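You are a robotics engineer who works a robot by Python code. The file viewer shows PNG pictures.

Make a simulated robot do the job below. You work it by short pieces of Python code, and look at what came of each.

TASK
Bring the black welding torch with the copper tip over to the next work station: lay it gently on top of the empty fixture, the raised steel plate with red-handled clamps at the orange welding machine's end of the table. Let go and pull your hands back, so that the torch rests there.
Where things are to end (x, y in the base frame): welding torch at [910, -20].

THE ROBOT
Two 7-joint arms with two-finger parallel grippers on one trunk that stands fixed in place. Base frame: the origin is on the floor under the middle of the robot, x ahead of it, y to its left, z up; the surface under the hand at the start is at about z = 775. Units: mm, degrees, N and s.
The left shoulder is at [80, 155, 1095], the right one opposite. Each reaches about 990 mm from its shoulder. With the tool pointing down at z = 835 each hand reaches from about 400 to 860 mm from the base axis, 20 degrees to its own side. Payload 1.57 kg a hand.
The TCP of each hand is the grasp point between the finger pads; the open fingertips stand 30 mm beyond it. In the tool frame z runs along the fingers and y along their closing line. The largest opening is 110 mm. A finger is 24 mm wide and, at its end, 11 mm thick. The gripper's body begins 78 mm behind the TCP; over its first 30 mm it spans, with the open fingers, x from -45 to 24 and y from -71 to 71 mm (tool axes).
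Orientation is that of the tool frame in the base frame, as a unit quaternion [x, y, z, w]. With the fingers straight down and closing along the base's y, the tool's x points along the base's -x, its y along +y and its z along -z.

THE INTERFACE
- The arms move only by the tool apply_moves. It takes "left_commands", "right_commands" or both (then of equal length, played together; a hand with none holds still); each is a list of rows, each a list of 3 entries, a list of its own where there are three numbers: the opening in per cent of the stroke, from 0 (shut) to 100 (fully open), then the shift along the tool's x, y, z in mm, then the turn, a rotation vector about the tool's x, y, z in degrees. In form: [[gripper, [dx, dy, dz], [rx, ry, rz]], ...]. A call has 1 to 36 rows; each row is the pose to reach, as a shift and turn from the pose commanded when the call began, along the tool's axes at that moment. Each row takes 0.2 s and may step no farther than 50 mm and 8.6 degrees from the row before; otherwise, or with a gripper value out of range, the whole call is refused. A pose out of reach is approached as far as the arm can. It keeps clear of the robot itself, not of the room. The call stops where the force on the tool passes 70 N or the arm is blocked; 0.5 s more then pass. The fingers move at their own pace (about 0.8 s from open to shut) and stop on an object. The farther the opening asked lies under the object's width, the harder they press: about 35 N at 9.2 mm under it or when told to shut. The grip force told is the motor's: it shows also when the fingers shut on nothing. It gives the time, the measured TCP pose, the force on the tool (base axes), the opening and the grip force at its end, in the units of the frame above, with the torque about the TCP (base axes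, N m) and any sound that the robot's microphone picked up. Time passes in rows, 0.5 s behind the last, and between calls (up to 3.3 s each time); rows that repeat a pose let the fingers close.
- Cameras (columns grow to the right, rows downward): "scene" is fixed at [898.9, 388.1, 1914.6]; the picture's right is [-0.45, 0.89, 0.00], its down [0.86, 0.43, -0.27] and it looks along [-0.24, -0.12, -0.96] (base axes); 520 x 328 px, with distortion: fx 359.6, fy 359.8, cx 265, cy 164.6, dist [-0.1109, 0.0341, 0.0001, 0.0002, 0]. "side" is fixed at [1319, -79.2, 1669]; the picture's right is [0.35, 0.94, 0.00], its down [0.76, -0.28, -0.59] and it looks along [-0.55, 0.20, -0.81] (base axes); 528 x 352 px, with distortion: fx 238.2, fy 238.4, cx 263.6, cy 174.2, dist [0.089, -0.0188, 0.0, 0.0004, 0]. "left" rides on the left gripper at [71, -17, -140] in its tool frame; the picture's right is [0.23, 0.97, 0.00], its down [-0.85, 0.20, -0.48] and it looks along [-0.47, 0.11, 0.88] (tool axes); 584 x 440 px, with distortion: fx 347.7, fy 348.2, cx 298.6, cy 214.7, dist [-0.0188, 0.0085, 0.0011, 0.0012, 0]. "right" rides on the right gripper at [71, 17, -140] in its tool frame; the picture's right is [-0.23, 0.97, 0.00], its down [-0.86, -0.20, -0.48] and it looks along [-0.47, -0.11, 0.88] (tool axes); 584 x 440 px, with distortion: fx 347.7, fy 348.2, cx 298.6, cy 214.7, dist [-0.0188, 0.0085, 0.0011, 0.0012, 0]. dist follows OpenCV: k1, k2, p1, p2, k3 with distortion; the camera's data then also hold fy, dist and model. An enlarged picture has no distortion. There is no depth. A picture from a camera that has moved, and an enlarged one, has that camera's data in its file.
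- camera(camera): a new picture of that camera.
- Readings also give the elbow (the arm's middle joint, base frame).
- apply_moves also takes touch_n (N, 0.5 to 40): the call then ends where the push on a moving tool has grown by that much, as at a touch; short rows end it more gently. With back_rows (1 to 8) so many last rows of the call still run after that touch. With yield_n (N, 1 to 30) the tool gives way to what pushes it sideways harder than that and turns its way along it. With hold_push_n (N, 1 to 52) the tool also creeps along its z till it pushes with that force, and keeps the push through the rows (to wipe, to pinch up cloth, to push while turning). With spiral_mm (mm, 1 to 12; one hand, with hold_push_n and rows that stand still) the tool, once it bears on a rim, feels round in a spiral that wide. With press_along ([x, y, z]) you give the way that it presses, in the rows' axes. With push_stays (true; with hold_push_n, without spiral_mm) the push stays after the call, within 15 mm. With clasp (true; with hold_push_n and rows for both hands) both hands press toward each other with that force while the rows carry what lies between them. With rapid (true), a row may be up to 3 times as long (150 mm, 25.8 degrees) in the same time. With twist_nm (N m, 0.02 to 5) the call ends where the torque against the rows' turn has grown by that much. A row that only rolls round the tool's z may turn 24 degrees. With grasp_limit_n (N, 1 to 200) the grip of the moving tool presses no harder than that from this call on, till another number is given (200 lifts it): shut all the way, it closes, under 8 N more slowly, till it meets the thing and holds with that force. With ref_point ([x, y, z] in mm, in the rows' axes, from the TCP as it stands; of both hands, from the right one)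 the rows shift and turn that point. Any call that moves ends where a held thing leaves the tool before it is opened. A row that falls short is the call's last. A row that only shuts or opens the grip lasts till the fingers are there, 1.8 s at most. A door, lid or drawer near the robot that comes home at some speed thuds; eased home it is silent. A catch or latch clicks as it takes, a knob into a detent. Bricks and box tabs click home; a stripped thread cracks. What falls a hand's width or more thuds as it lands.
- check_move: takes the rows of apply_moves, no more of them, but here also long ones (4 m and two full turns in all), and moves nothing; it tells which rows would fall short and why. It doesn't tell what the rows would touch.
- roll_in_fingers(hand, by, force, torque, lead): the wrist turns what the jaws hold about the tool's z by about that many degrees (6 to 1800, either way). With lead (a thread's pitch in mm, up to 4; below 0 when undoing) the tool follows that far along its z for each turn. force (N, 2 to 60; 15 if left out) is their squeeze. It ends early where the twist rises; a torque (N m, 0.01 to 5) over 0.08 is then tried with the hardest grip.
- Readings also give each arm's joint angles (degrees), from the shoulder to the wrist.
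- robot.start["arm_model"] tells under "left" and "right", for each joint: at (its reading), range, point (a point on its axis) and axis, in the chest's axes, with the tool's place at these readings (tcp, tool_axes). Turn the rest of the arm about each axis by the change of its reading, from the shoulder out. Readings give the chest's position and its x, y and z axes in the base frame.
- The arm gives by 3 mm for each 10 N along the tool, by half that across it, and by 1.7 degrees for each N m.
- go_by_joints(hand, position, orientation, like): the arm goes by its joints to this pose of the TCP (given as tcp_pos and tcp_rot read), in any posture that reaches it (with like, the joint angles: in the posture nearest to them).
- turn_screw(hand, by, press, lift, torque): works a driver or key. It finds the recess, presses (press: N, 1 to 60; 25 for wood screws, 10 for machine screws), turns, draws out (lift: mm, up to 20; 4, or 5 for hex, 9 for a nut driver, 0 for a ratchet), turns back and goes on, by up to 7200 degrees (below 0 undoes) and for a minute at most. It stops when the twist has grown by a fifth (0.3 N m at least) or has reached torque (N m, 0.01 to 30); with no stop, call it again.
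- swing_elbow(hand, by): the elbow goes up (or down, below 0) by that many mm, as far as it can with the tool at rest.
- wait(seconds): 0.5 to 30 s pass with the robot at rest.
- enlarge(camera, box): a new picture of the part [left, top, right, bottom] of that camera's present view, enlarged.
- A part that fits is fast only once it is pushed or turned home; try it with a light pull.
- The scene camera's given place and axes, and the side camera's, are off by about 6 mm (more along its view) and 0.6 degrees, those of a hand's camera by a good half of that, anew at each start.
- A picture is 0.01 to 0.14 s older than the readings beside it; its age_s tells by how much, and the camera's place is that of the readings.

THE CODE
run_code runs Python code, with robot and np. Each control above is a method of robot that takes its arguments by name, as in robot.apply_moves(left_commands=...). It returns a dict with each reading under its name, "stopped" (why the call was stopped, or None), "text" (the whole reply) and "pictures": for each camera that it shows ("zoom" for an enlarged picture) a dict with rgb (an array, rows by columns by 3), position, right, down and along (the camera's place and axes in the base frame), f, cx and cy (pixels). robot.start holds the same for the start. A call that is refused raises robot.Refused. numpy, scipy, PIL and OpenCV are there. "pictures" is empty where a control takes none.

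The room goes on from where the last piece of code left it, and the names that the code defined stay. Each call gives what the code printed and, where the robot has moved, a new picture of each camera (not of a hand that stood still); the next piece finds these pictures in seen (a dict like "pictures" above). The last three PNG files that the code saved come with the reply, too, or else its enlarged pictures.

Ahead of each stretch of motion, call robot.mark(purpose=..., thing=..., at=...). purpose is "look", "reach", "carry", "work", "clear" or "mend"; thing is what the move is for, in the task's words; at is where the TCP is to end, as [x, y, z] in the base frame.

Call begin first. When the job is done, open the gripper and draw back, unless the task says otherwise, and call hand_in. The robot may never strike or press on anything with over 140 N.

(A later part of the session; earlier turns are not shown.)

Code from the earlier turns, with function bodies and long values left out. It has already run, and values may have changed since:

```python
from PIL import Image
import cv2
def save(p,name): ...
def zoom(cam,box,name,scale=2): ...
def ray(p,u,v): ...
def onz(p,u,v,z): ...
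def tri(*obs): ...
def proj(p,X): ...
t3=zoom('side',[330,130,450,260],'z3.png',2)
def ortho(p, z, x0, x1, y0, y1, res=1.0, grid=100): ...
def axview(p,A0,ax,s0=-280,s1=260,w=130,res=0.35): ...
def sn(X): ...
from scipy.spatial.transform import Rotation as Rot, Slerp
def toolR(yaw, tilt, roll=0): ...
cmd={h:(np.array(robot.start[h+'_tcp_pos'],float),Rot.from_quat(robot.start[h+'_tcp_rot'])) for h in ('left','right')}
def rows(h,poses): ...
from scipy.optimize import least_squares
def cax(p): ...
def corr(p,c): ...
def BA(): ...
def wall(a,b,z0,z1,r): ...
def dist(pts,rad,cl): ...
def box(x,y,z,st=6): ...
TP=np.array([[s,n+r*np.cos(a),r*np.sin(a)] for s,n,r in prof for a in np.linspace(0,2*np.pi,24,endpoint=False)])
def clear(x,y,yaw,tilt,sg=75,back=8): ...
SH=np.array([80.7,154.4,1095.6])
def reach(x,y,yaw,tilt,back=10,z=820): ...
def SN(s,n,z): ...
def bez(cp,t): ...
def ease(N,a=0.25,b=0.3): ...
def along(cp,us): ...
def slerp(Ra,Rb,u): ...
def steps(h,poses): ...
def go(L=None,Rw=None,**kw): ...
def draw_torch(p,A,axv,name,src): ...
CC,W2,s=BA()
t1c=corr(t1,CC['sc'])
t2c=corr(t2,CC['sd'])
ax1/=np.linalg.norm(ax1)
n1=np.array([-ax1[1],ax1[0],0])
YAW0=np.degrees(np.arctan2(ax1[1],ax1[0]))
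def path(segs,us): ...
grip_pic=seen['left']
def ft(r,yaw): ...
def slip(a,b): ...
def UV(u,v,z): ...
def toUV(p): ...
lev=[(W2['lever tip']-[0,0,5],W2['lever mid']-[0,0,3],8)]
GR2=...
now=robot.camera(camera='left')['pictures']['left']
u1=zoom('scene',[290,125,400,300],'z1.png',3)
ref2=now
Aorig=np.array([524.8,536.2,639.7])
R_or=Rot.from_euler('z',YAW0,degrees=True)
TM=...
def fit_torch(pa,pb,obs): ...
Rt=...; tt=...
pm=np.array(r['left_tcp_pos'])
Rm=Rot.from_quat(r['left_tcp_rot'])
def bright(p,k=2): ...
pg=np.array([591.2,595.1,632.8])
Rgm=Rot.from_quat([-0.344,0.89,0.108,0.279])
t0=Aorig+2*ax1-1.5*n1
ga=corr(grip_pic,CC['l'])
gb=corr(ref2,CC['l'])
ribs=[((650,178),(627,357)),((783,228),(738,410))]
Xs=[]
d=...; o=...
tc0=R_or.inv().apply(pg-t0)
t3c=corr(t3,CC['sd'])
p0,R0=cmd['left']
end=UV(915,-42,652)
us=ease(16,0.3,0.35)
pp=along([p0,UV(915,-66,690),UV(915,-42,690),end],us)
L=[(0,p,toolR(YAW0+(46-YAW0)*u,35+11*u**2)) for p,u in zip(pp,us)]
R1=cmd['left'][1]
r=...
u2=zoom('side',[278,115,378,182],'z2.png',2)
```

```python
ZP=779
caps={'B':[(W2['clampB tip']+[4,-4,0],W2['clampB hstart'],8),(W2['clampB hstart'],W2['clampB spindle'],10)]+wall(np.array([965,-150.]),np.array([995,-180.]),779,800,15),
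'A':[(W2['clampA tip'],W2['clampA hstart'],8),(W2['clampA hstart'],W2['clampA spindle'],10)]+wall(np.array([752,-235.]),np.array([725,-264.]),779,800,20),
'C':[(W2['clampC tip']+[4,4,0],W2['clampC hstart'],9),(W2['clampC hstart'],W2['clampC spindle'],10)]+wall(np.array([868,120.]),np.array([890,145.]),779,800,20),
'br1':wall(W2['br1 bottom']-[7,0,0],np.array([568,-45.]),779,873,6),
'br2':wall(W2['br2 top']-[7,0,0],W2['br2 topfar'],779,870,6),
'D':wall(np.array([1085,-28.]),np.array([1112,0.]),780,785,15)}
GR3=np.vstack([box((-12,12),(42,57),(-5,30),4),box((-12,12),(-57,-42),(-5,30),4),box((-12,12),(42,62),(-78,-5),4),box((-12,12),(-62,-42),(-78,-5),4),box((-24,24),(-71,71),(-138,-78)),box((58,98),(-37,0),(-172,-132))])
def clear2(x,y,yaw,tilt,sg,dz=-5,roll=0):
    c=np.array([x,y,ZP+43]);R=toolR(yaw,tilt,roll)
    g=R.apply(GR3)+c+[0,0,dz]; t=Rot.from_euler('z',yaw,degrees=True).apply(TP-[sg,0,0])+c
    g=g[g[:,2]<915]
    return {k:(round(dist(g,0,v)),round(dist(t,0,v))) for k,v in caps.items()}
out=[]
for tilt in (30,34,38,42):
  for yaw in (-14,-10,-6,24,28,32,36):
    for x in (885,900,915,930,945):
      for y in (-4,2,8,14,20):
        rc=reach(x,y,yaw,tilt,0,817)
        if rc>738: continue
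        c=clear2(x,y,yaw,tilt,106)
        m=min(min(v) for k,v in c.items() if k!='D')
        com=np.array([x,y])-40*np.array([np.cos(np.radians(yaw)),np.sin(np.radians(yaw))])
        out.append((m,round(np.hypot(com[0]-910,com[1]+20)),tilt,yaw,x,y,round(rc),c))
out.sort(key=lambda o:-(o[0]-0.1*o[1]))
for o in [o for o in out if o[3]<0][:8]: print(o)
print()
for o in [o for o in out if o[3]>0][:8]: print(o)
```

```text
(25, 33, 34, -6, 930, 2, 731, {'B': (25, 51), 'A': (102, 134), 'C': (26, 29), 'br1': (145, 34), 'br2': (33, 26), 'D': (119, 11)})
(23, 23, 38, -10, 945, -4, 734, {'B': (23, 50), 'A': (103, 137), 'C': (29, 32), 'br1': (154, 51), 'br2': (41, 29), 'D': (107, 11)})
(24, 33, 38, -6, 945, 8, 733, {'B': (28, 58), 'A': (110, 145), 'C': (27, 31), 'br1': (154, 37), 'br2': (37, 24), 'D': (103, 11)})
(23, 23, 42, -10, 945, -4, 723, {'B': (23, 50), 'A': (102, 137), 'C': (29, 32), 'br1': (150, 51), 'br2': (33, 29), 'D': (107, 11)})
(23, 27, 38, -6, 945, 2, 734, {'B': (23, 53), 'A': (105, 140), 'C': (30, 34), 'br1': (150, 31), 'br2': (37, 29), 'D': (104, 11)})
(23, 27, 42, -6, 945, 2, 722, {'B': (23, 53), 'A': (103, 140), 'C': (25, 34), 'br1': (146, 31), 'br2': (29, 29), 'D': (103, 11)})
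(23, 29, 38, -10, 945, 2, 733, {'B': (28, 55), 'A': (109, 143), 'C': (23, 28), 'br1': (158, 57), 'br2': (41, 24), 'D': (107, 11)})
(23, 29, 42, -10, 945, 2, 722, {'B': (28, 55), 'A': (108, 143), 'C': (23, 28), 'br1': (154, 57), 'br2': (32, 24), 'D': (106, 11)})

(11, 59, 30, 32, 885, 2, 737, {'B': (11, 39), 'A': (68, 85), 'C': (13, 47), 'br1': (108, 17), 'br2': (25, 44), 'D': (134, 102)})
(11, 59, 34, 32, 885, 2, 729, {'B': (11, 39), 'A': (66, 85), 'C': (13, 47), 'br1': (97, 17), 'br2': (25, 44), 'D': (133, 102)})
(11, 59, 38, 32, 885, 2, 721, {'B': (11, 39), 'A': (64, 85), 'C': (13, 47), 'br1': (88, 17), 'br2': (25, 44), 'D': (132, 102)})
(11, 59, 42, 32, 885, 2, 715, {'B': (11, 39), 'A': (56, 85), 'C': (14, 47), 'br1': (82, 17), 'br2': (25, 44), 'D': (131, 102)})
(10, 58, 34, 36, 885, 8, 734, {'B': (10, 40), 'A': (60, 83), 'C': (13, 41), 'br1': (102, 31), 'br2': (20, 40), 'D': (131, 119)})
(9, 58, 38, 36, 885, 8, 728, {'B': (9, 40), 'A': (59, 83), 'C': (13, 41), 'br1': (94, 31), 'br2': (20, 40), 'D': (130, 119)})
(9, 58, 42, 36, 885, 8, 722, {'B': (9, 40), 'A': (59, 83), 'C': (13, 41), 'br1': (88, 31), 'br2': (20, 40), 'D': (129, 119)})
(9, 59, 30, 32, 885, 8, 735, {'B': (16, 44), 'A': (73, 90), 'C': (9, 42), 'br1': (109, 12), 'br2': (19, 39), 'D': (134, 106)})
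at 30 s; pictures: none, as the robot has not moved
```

```python
cmd['left']=(UV(915,-42,639.9),R1)
p0=cmd['left'][0]
YAW1=46.0; a46=np.array([np.cos(np.radians(46)),np.sin(np.radians(46)),0])
TILT=37
G=p0+21*a46; G[2]=634.5
Rg=toolR(YAW1,TILT)
pl=p0-[0,0,2]
L=[(0,pl,R1),(88,pl,R1)]
for u in ease(5,0.4,0.4):
    p=pl+(G-pl)*u
    L.append((88,p,toolR(46,46+(TILT-46)*u)))
L.append((0,G,Rg))
robot.mark(purpose='mend',thing='welding torch',at=G.round(1).tolist())
r=go(L); ft(r,46)
grip_pic=robot.camera(camera='left')['pictures']['left']
u1=zoom('scene',[290,125,400,300],'z1.png',3)
u2=zoom('side',[278,115,378,182],'z2.png',3)
```

```text
time: 32.9
left_tcp_pos: [692.6, 630.6, 634.8]
left_tcp_rot: [-0.37, 0.873, 0.123, 0.292]
left_force: [-2.3, -2.9, -0.4]
left_torque: [0.51, -0.25, -0.01]
left_opening: 84.1
left_grasp_force: 34.3
left_joint angles: [30.0, 80.8, -18.2, 59.4, 9.3, -0.7, 8.2]
left_elbow: [414.4, 365.5, 1087.7]
right_tcp_pos: [479.8, -281.2, 1060.6]
right_tcp_rot: [0.0, 1.0, -0.001, -0.001]
right_force: [-0.9, 0.6, 0.5]
right_torque: [-0.03, -0.01, 0.02]
right_opening: 110.0
right_grasp_force: 0.0
right_joint angles: [2.4, 8.1, -11.7, 114.6, -8.9, 55.5, -9.1]
right_elbow: [174.2, -230.5, 1472.1]
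left joints allow a turn about the tool's z of: [350.0, -320.0]
chest position: [84.6, 1.1, 1094.0]
chest axes: [[1.0, 0.0, -0.0034], [0.0, 1.0, -0.0007], [0.0034, 0.0007, 1.0]]
F(s,n,z) [-3.7 -0.4 -0.4] T [ 0.17 -0.54 -0.01]
at 33 s; pictures: scene, left, side, z1.png, z2.png
```

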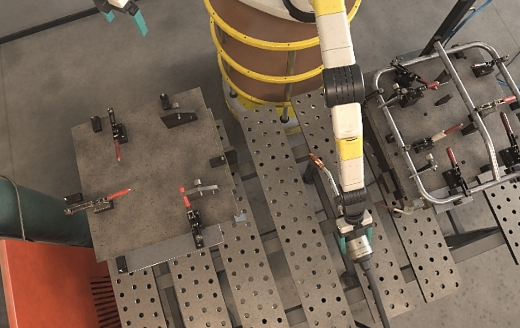

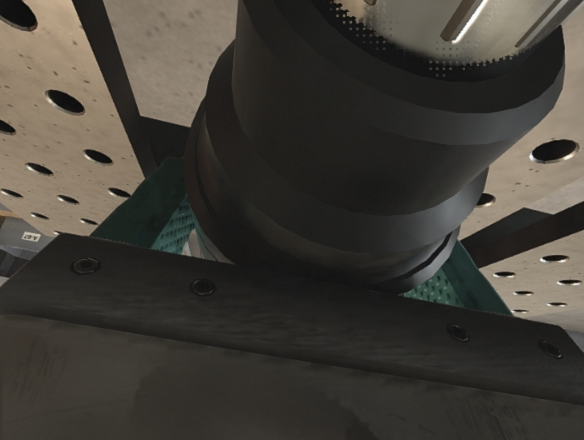

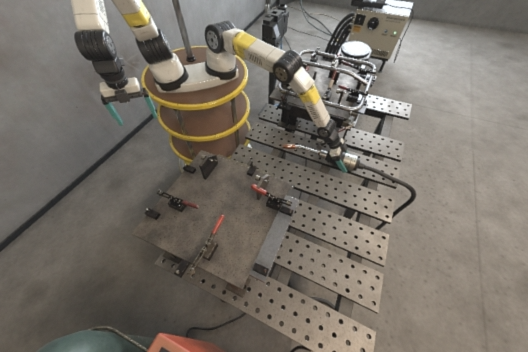

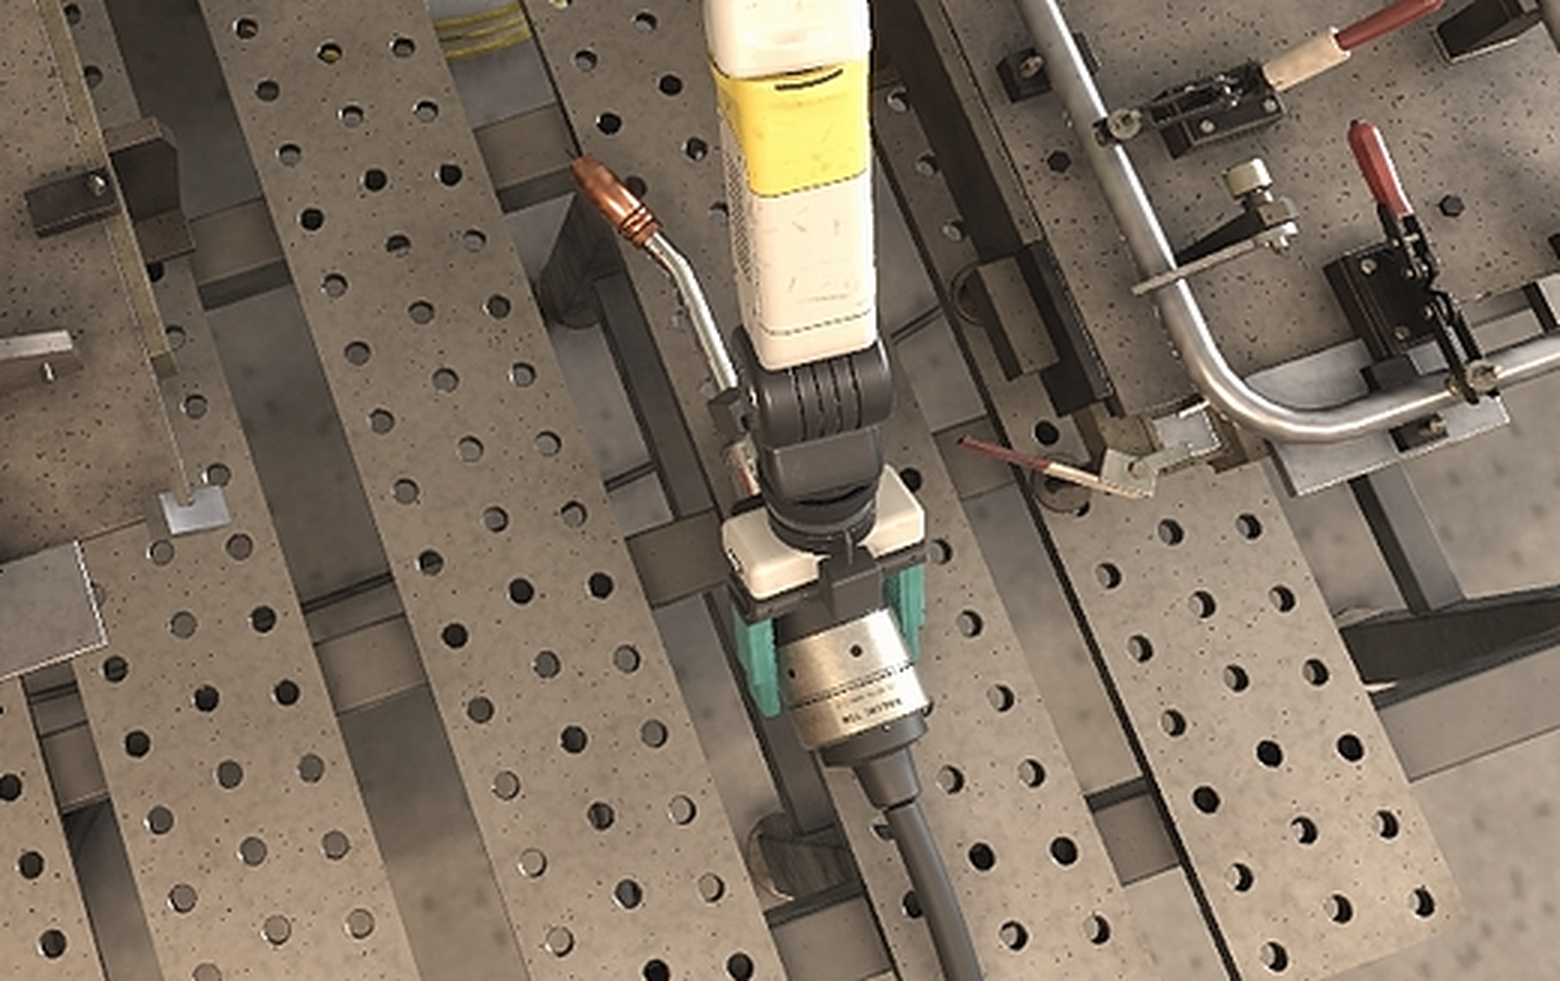

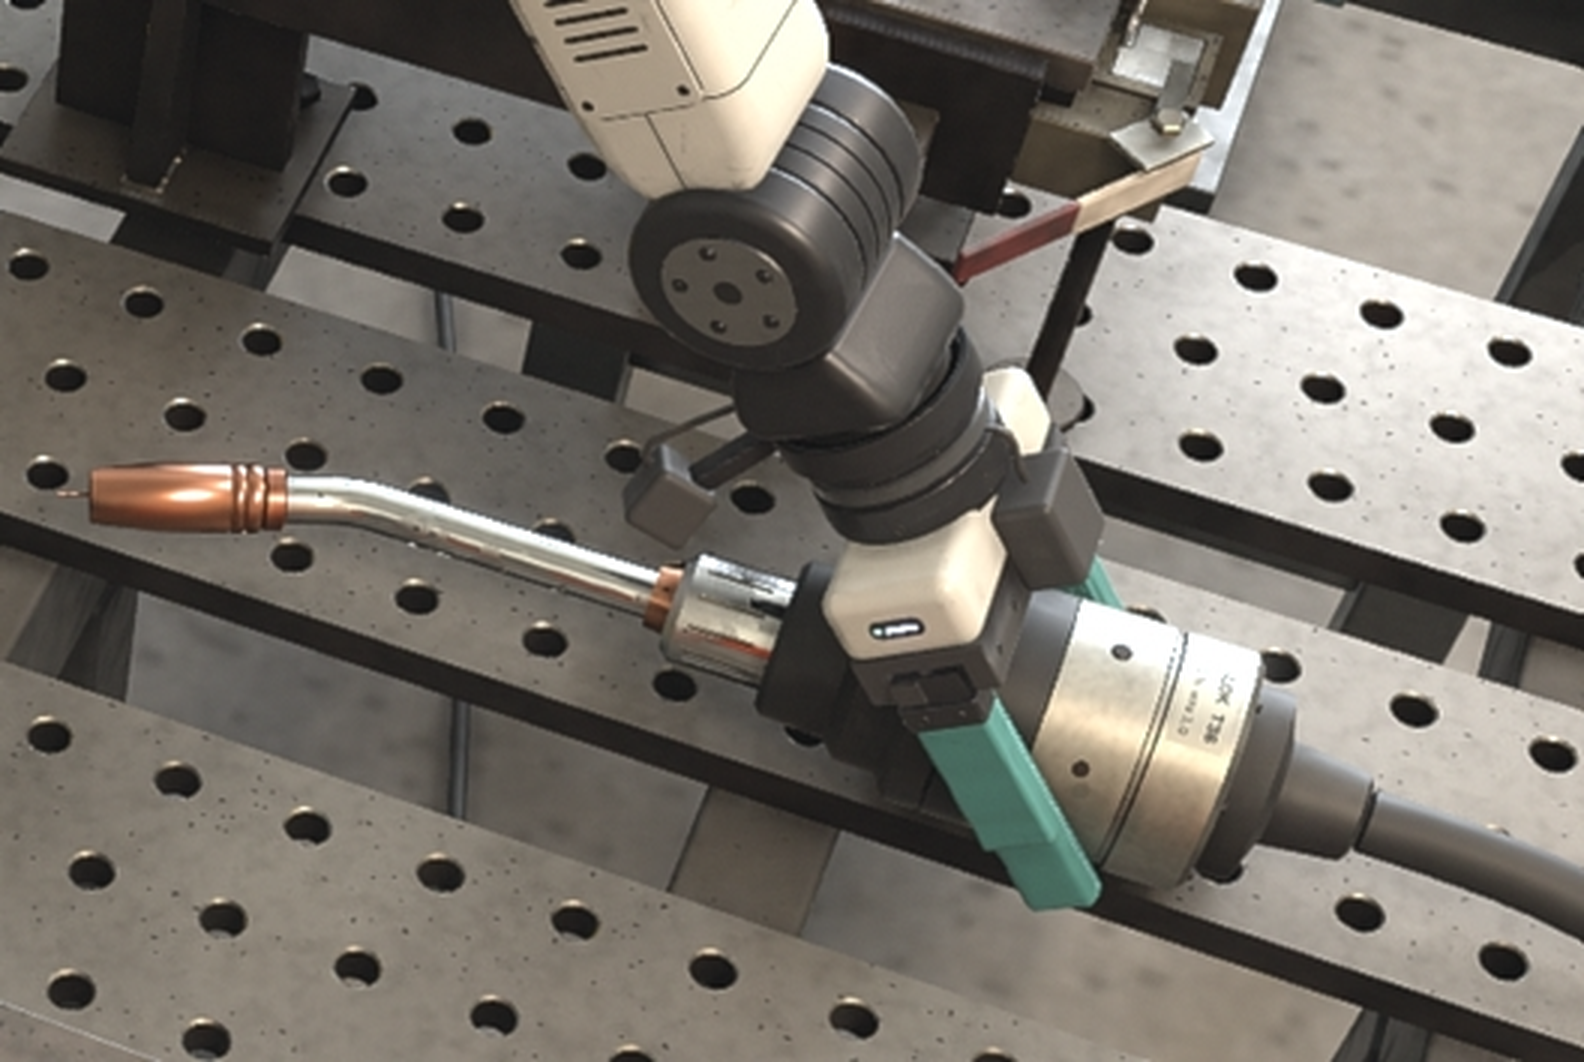

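```python
tt,Rt=fit_torch(u1,u2,{'screw1':((856,651),(1121,651)),'screw2':((790,673),(1080,769)),'wire':((569,152),(57,494)),'cable':((900,801),(1368,820))})
pm=np.array(r['left_tcp_pos']);Rm=Rot.from_quat(r['left_tcp_rot'])
print('TCP in torch',Rt.inv().apply(pm-tt).round(1))
p0=cmd['left'][0]
end=UV(955,-110,850)
us=ease(22,0.4,0.25)
pp=along([p0,UV(938,-44,740),end],us)
L=[(0,p,toolR(46-1*u,37-9*min(1,max(0,(u-0.1)/0.7)))) for p,u in zip(pp,us)]
print(steps('left',L),min(round(dist(R.apply(GR2)+p,0,lev)) for g,p,R in L))
c=robot.check_move(left_commands=rows('left',L));print(c['text'])
if c['text'].startswith('every row'):
    robot.mark(purpose='carry',thing='welding torch',at=end.round(1).tolist())
    r=go(L); ft(r,45)
    now=robot.camera(camera='left')['pictures']['left']
    Image.fromarray(slip(grip_pic,now)).save('z1.png')
    h2=zoom('side',[260,80,460,280],'z3.png',2)
```

```text
screw1 [691.9 635.1 682.2] [0.5, 0.5]
screw2 [719.4 607.8 662.4] [0.2, 0.2]
wire [463.4 342.2 639.3] [1.2, 1.2]
cable [758.  704.4 637.9] [1.1, 1.1]
yaw,pitch,roll [46.3 -0.1 -0.7] origin [617.  556.7 639. ] res [0.4 0.5 0.2 0.7]
TCP in torch [105.6  -3.5  -4.5]
(np.float64(15.4), np.float64(0.9)) 12
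every row is in reach
time: 37.9
left_tcp_pos: [752.2, 597.6, 847.8]
left_tcp_rot: [-0.372, 0.896, 0.092, 0.226]
left_force: [-0.1, 0.3, -19.5]
left_torque: [-0.32, 0.38, 0.06]
left_opening: 84.0
left_grasp_force: 34.8
left_joint angles: [21.9, 62.7, -21.9, 56.5, 7.5, 30.3, 11.3]
left_elbow: [414.3, 328.2, 1217.0]
right_tcp_pos: [479.9, -280.8, 1060.7]
right_tcp_rot: [0.0, 1.0, -0.001, -0.001]
right_force: [-0.4, 0.1, -1.0]
right_torque: [-0.01, 0.01, 0.01]
right_opening: 110.0
right_grasp_force: 0.1
right_joint angles: [2.5, 7.9, -11.7, 114.8, -8.9, 55.4, -9.2]
right_elbow: [172.0, -227.6, 1472.5]
left joints allow a turn about the tool's z of: [210.0, -180.0]
chest position: [86.1, 1.1, 1094.7]
chest axes: [[1.0, 0.0, -0.0046], [0.0, 1.0, -0.0015], [0.0046, 0.0015, 1.0]]
F(s,n,z) [  0.1   0.3 -19.5] T [0.04 0.49 0.06]
at 38 s; pictures: scene, left, side, z1.png, z3.png
```

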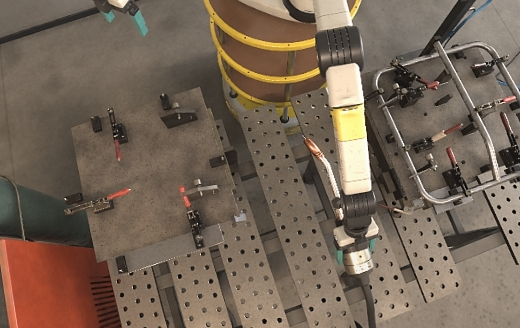

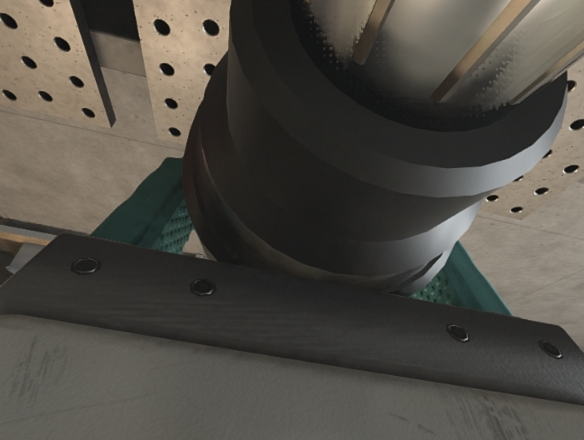

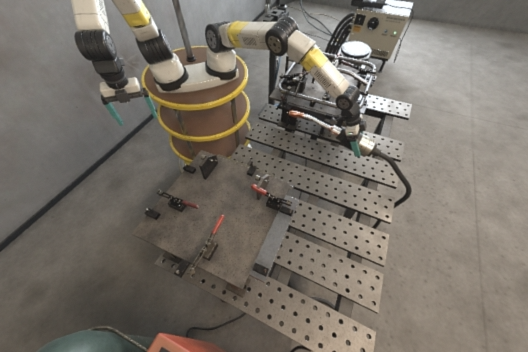

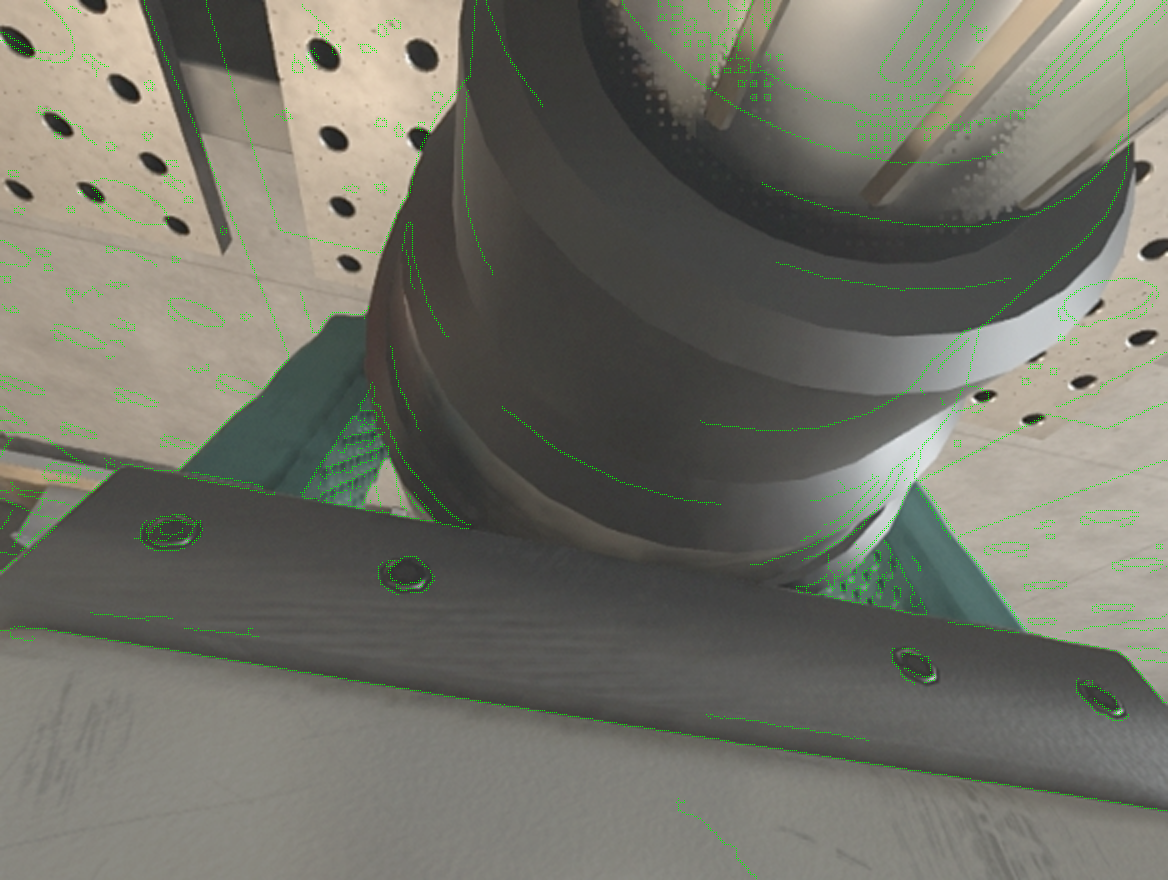

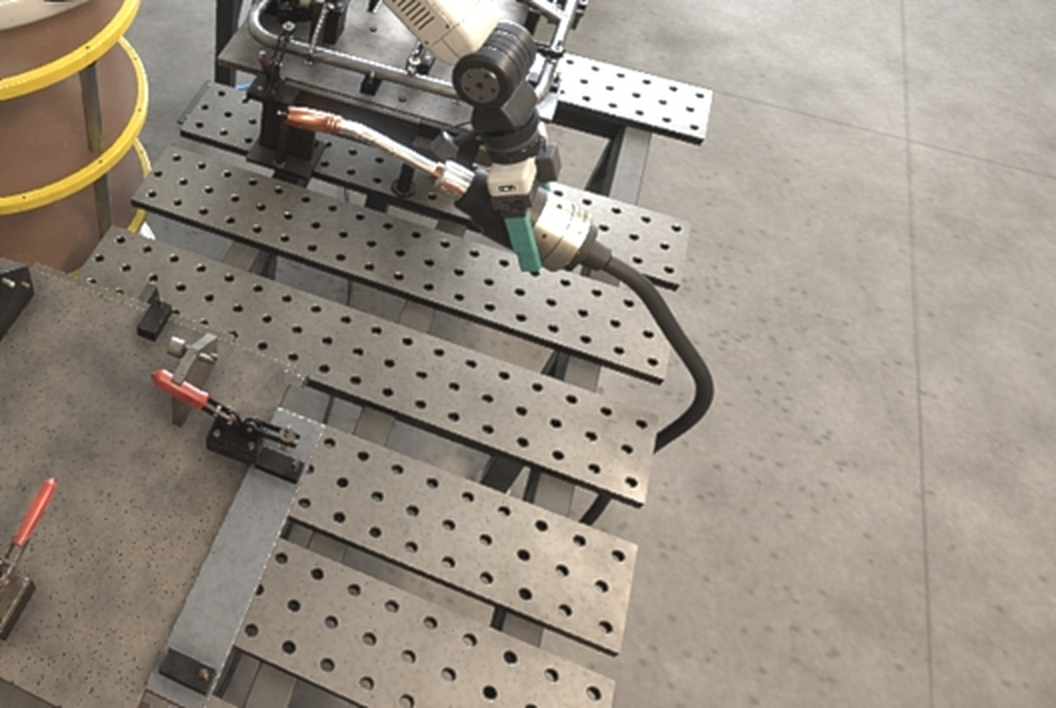

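```python
ref3=now
pg=pm.copy();Rgm=Rm;t0=tt+Rt.apply([0,-3.5,0]);Rt0=Rt
ga=corr(grip_pic,CC['l']);ga['scale']=2
Xs=[]
for a in [(897,77),(1035,92)]:
    o,d=ray(ga,*a);o=Rt0.inv().apply(o-t0);d=Rt0.inv().apply(d)
    A_=d[1]**2+d[2]**2;B_=o[1]*d[1]+o[2]*d[2];C_=o[1]**2+o[2]**2-21**2
    X=o+d*(-B_-np.sqrt(max(0,B_*B_-A_*C_)))/A_;Xs.append(X);print(X.round(1))
u1=zoom('scene',[290,125,400,328],'z1.png',3)
u2=zoom('side',[283,100,403,180],'z2.png',3)
```

```text
[-5.6  4.2 20.6]
[-1.7 18.3 12.3]
at 38 s; pictures: z1.png, z2.png
```

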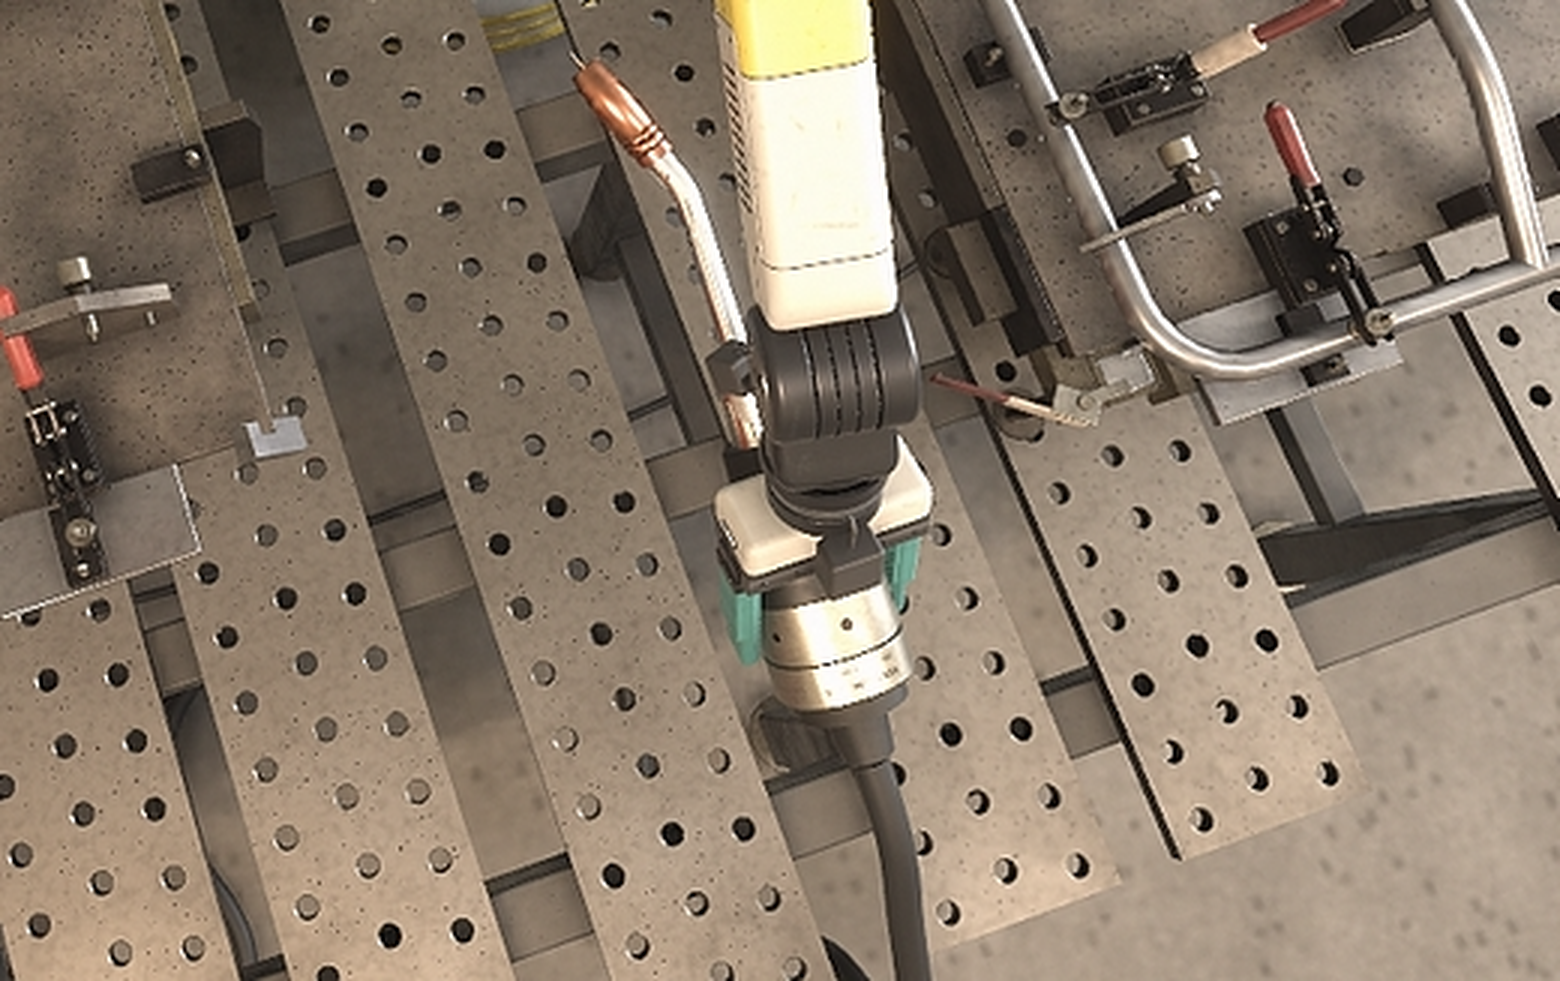

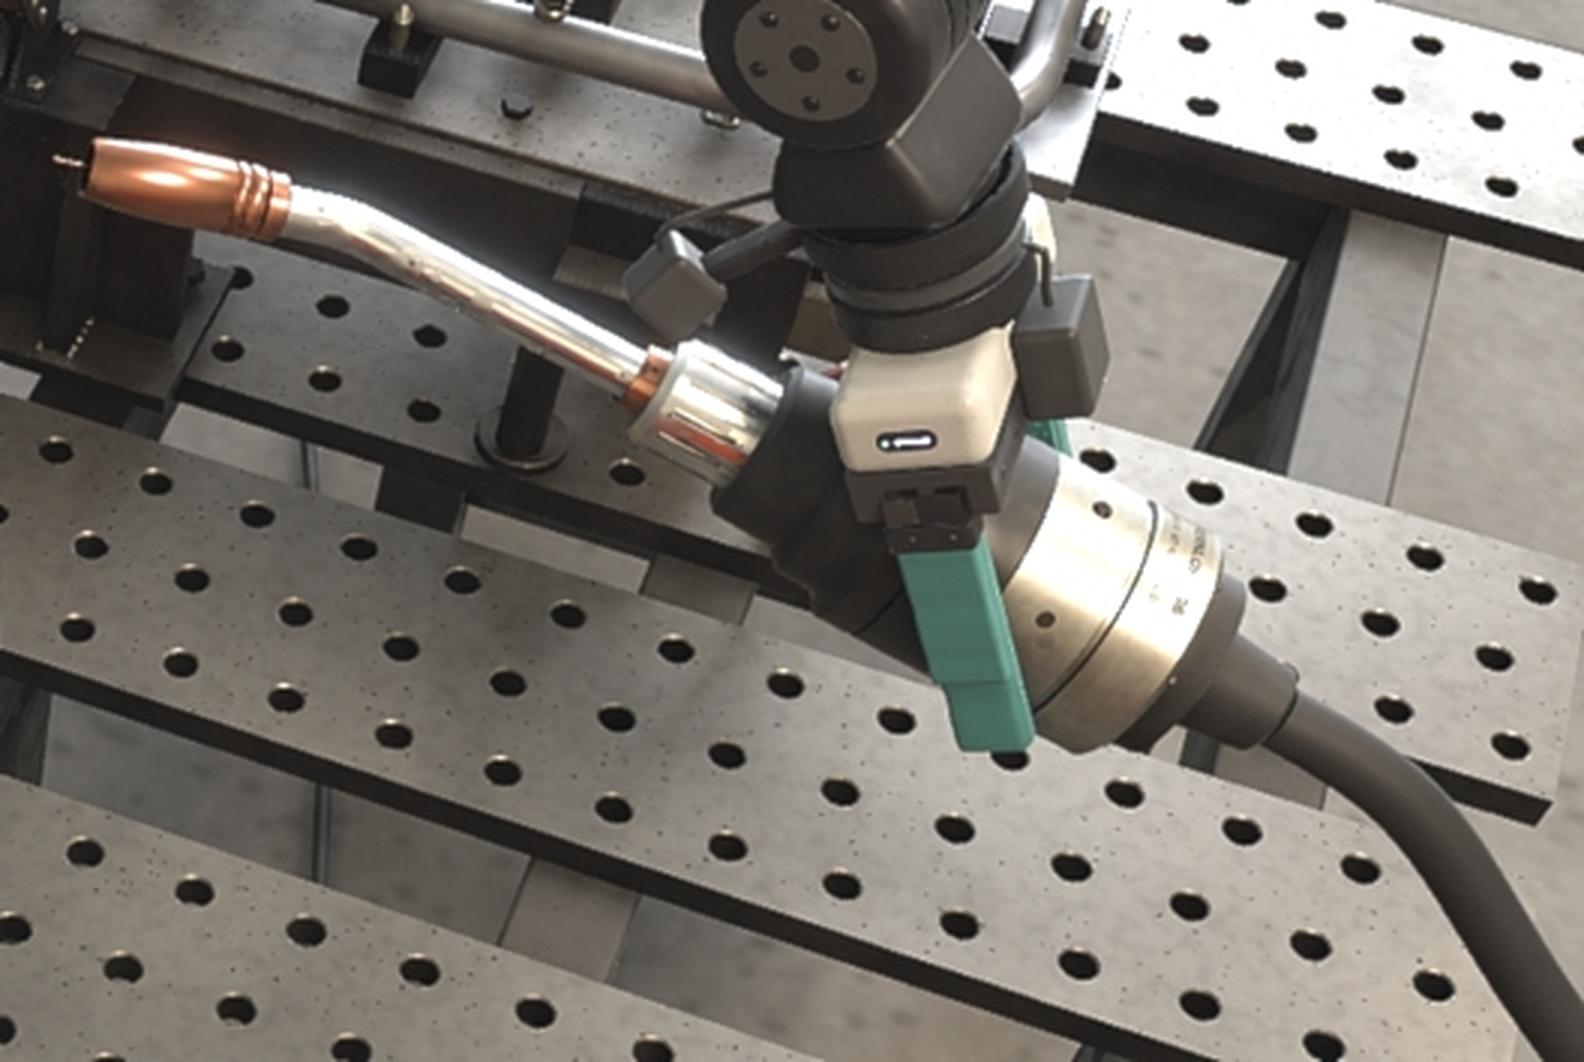

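```python
tt,Rt=fit_torch(u1,u2,{'screw1':((847,624),(1102,509)),'screw2':((777,636),(1045,620)),'wire':((570,53),(55,160)),'cable':((872,760),(1283,716))})
pm=np.array(r['left_tcp_pos']);Rm=Rot.from_quat(r['left_tcp_rot'])
print('TCP in torch',Rt.inv().apply(pm-tt).round(1),'rel tilt',np.degrees(np.arcsin(Rt.inv().apply(Rm.apply([0,0,1]))[0])))
for s_,r_ in [(2,29),(25,29),(30,36),(48,43),(52,43)]: print(s_,r_,Rm.inv().apply(Rt.apply([s_,0,r_])+tt-pm).round(1))
gb=corr(ref3,CC['l']);gb['scale']=2
tc0=Rt0.inv().apply(pg-t0);print(tc0)
for pitch in (3,4,5,6):
    Rt_=Rm*Rgm.inv()*Rt0*Rot.from_euler('y',pitch,degrees=True)
    f=lambda x: np.concatenate([proj(gb,pm+Rt_.apply(X-[x[0],tc0[1],x[1]]))[0]-b for X,b in zip(Xs,[(870,203)])])
    s_=least_squares(f,[105,0]);print(pitch,s_.x.round(1),s_.fun.round(1))
```

```text
screw1 [761.6 609.4 892.3] [0.0, 0.0]
screw2 [784.1 579.3 871.9] [0.3, 0.3]
wire [532.7 318.9 948.2] [1.0, 1.0]
cable [821.  668.4 826.5] [0.5, 0.5]
yaw,pitch,roll [45.9 14.9 -0.6] origin [681.6 526.6 879.3] res [1.2 2.8 1.3 3.5]
TCP in torch [104.9  -1.2  -4.6] rel tilt 43.174755326468706
2 29 [ 52.1   0.1 -94.9]
25 29 [ 35.3   0.4 -79.1]
30 36 [ 26.9   0.6 -80.8]
48 43 [  9.    0.9 -73.6]
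52 43 [  6.    1.  -70.9]
[ 1.05618445e+02  5.50542606e-03 -4.54226307e+00]
3 [100.5  -7.9] [-0. -0.]
4 [101.  -6.] [-0.  0.]
5 [101.4  -4.2] [0. 0.]
6 [101.8  -2.3] [-0. -0.]
at 38 s; pictures: none, as the robot has not moved
```

```python
p0=cmd['left'][0]
end=np.array([872,270,945.])
us=ease(26,0.3,0.3)
pp=along([p0,[850,450,915],end],us)
L=[(0,p,toolR(45-7*u,28-3*min(1,3*u))) for p,u in zip(pp,us)]
print(steps('left',L),[round(np.linalg.norm(p-R.apply([0,0,243])-SH)) for g,p,R in L][::3])
c=robot.check_move(left_commands=rows('left',L));print(c['text'])
if c['text'].startswith('every row'):
    robot.mark(purpose='carry',thing='welding torch',at=end.round(1).tolist())
    r=go(L); ft(r,38)
    now=robot.camera(camera='left')['pictures']['left']
    Image.fromarray(slip(ref3,now)).save('z1.png')
    h2=zoom('side',[200,80,460,320],'z3.png',2)
```

```text
(np.float64(20.0), np.float64(0.6)) [695, 697, 701, 707, 709, 711, 713, 715, 716]
every row is in reach
time: 43.8
left_tcp_pos: [870.5, 270.4, 944.9]
left_tcp_rot: [-0.326, 0.922, 0.075, 0.194]
left_force: [0.0, 3.5, -22.0]
left_torque: [0.05, 0.52, 0.56]
left_opening: 84.1
left_grasp_force: 34.8
left_joint angles: [-6.7, 65.1, -28.6, 43.6, 2.8, 53.3, 34.8]
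left_elbow: [448.4, 151.2, 1230.3]
right_tcp_pos: [479.6, -282.9, 1061.0]
right_tcp_rot: [0.0, 1.0, -0.001, -0.001]
right_force: [-0.2, 0.4, -0.6]
right_torque: [-0.03, 0.03, 0.01]
right_opening: 110.0
right_grasp_force: 0.0
right_joint angles: [2.4, 7.8, -11.7, 114.9, -8.9, 55.4, -9.1]
right_elbow: [170.2, -224.7, 1472.6]
left joints allow a turn about the tool's z of: [220.0, -150.0]
chest position: [84.5, 0.9, 1093.2]
chest axes: [[1.0, 0.0, -0.005], [0.0, 1.0, -0.0004], [0.005, 0.0004, 1.0]]
F(s,n,z) [  2.2   2.8 -22. ] T [0.36 0.38 0.56]
at 44 s; pictures: scene, left, side, z1.png, z3.png
```

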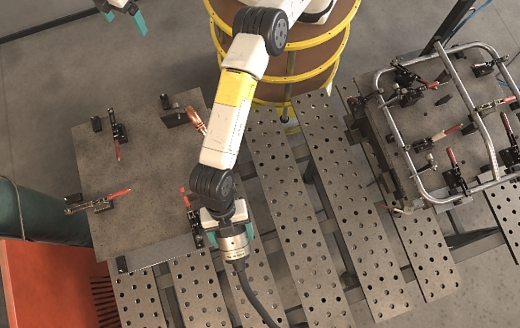

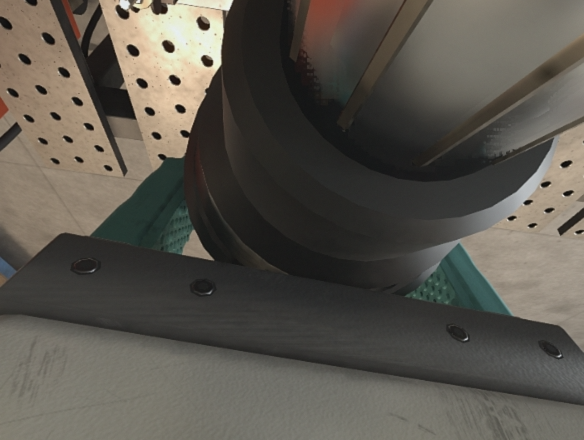

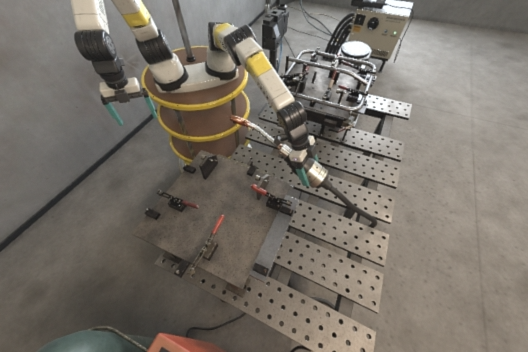

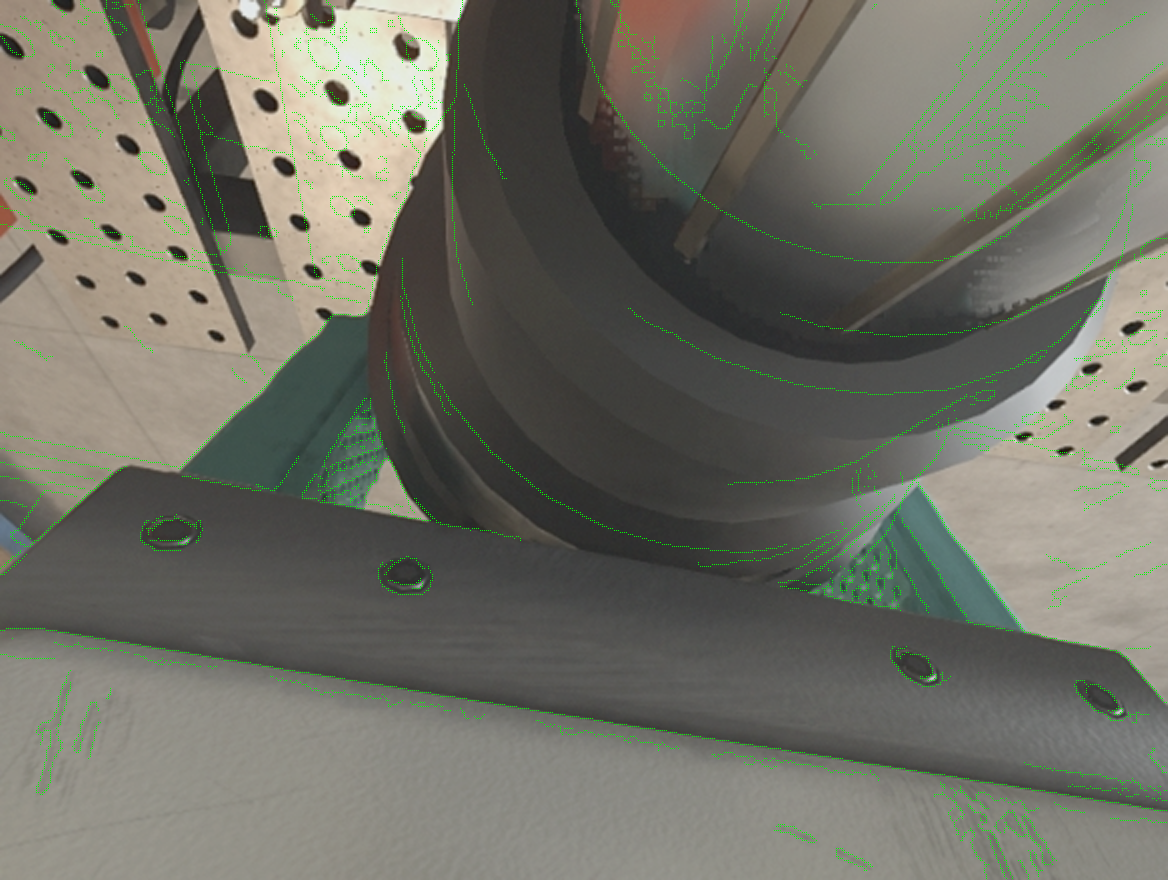

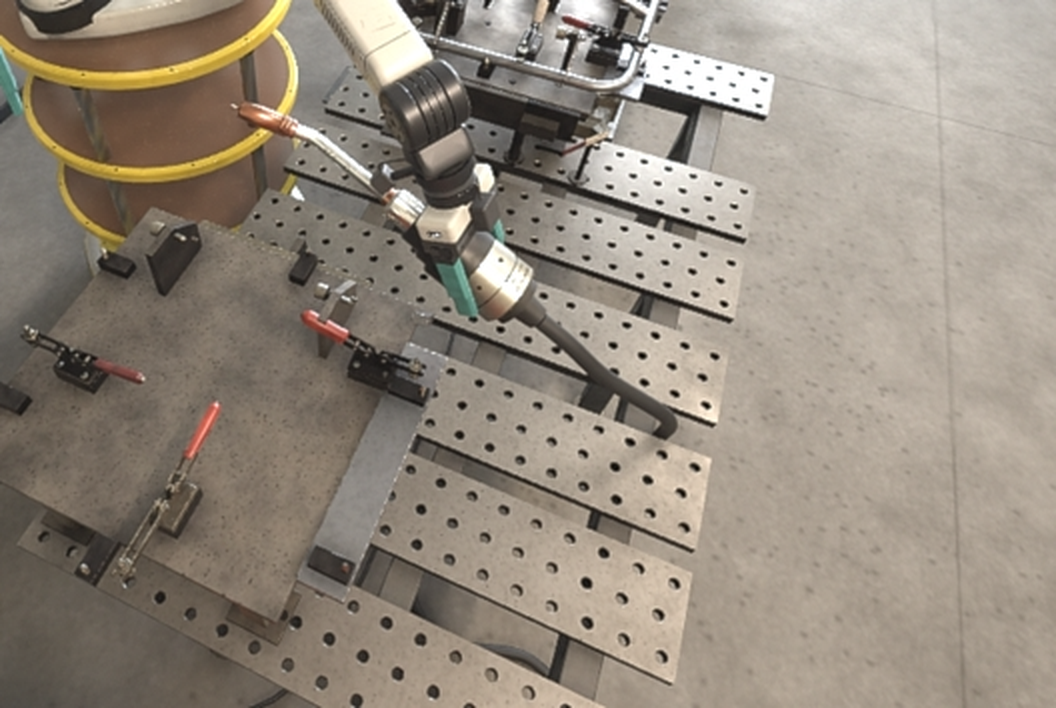

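```python
ref4=now
u1=zoom('scene',[170,95,300,290],'z1.png',3)
u2=zoom('side',[222,108,345,195],'z2.png',3)
u3=zoom('side',[310,165,410,250],'z3.png',2)
```

```text
at 44 s; pictures: z1.png, z2.png, z3.png
```

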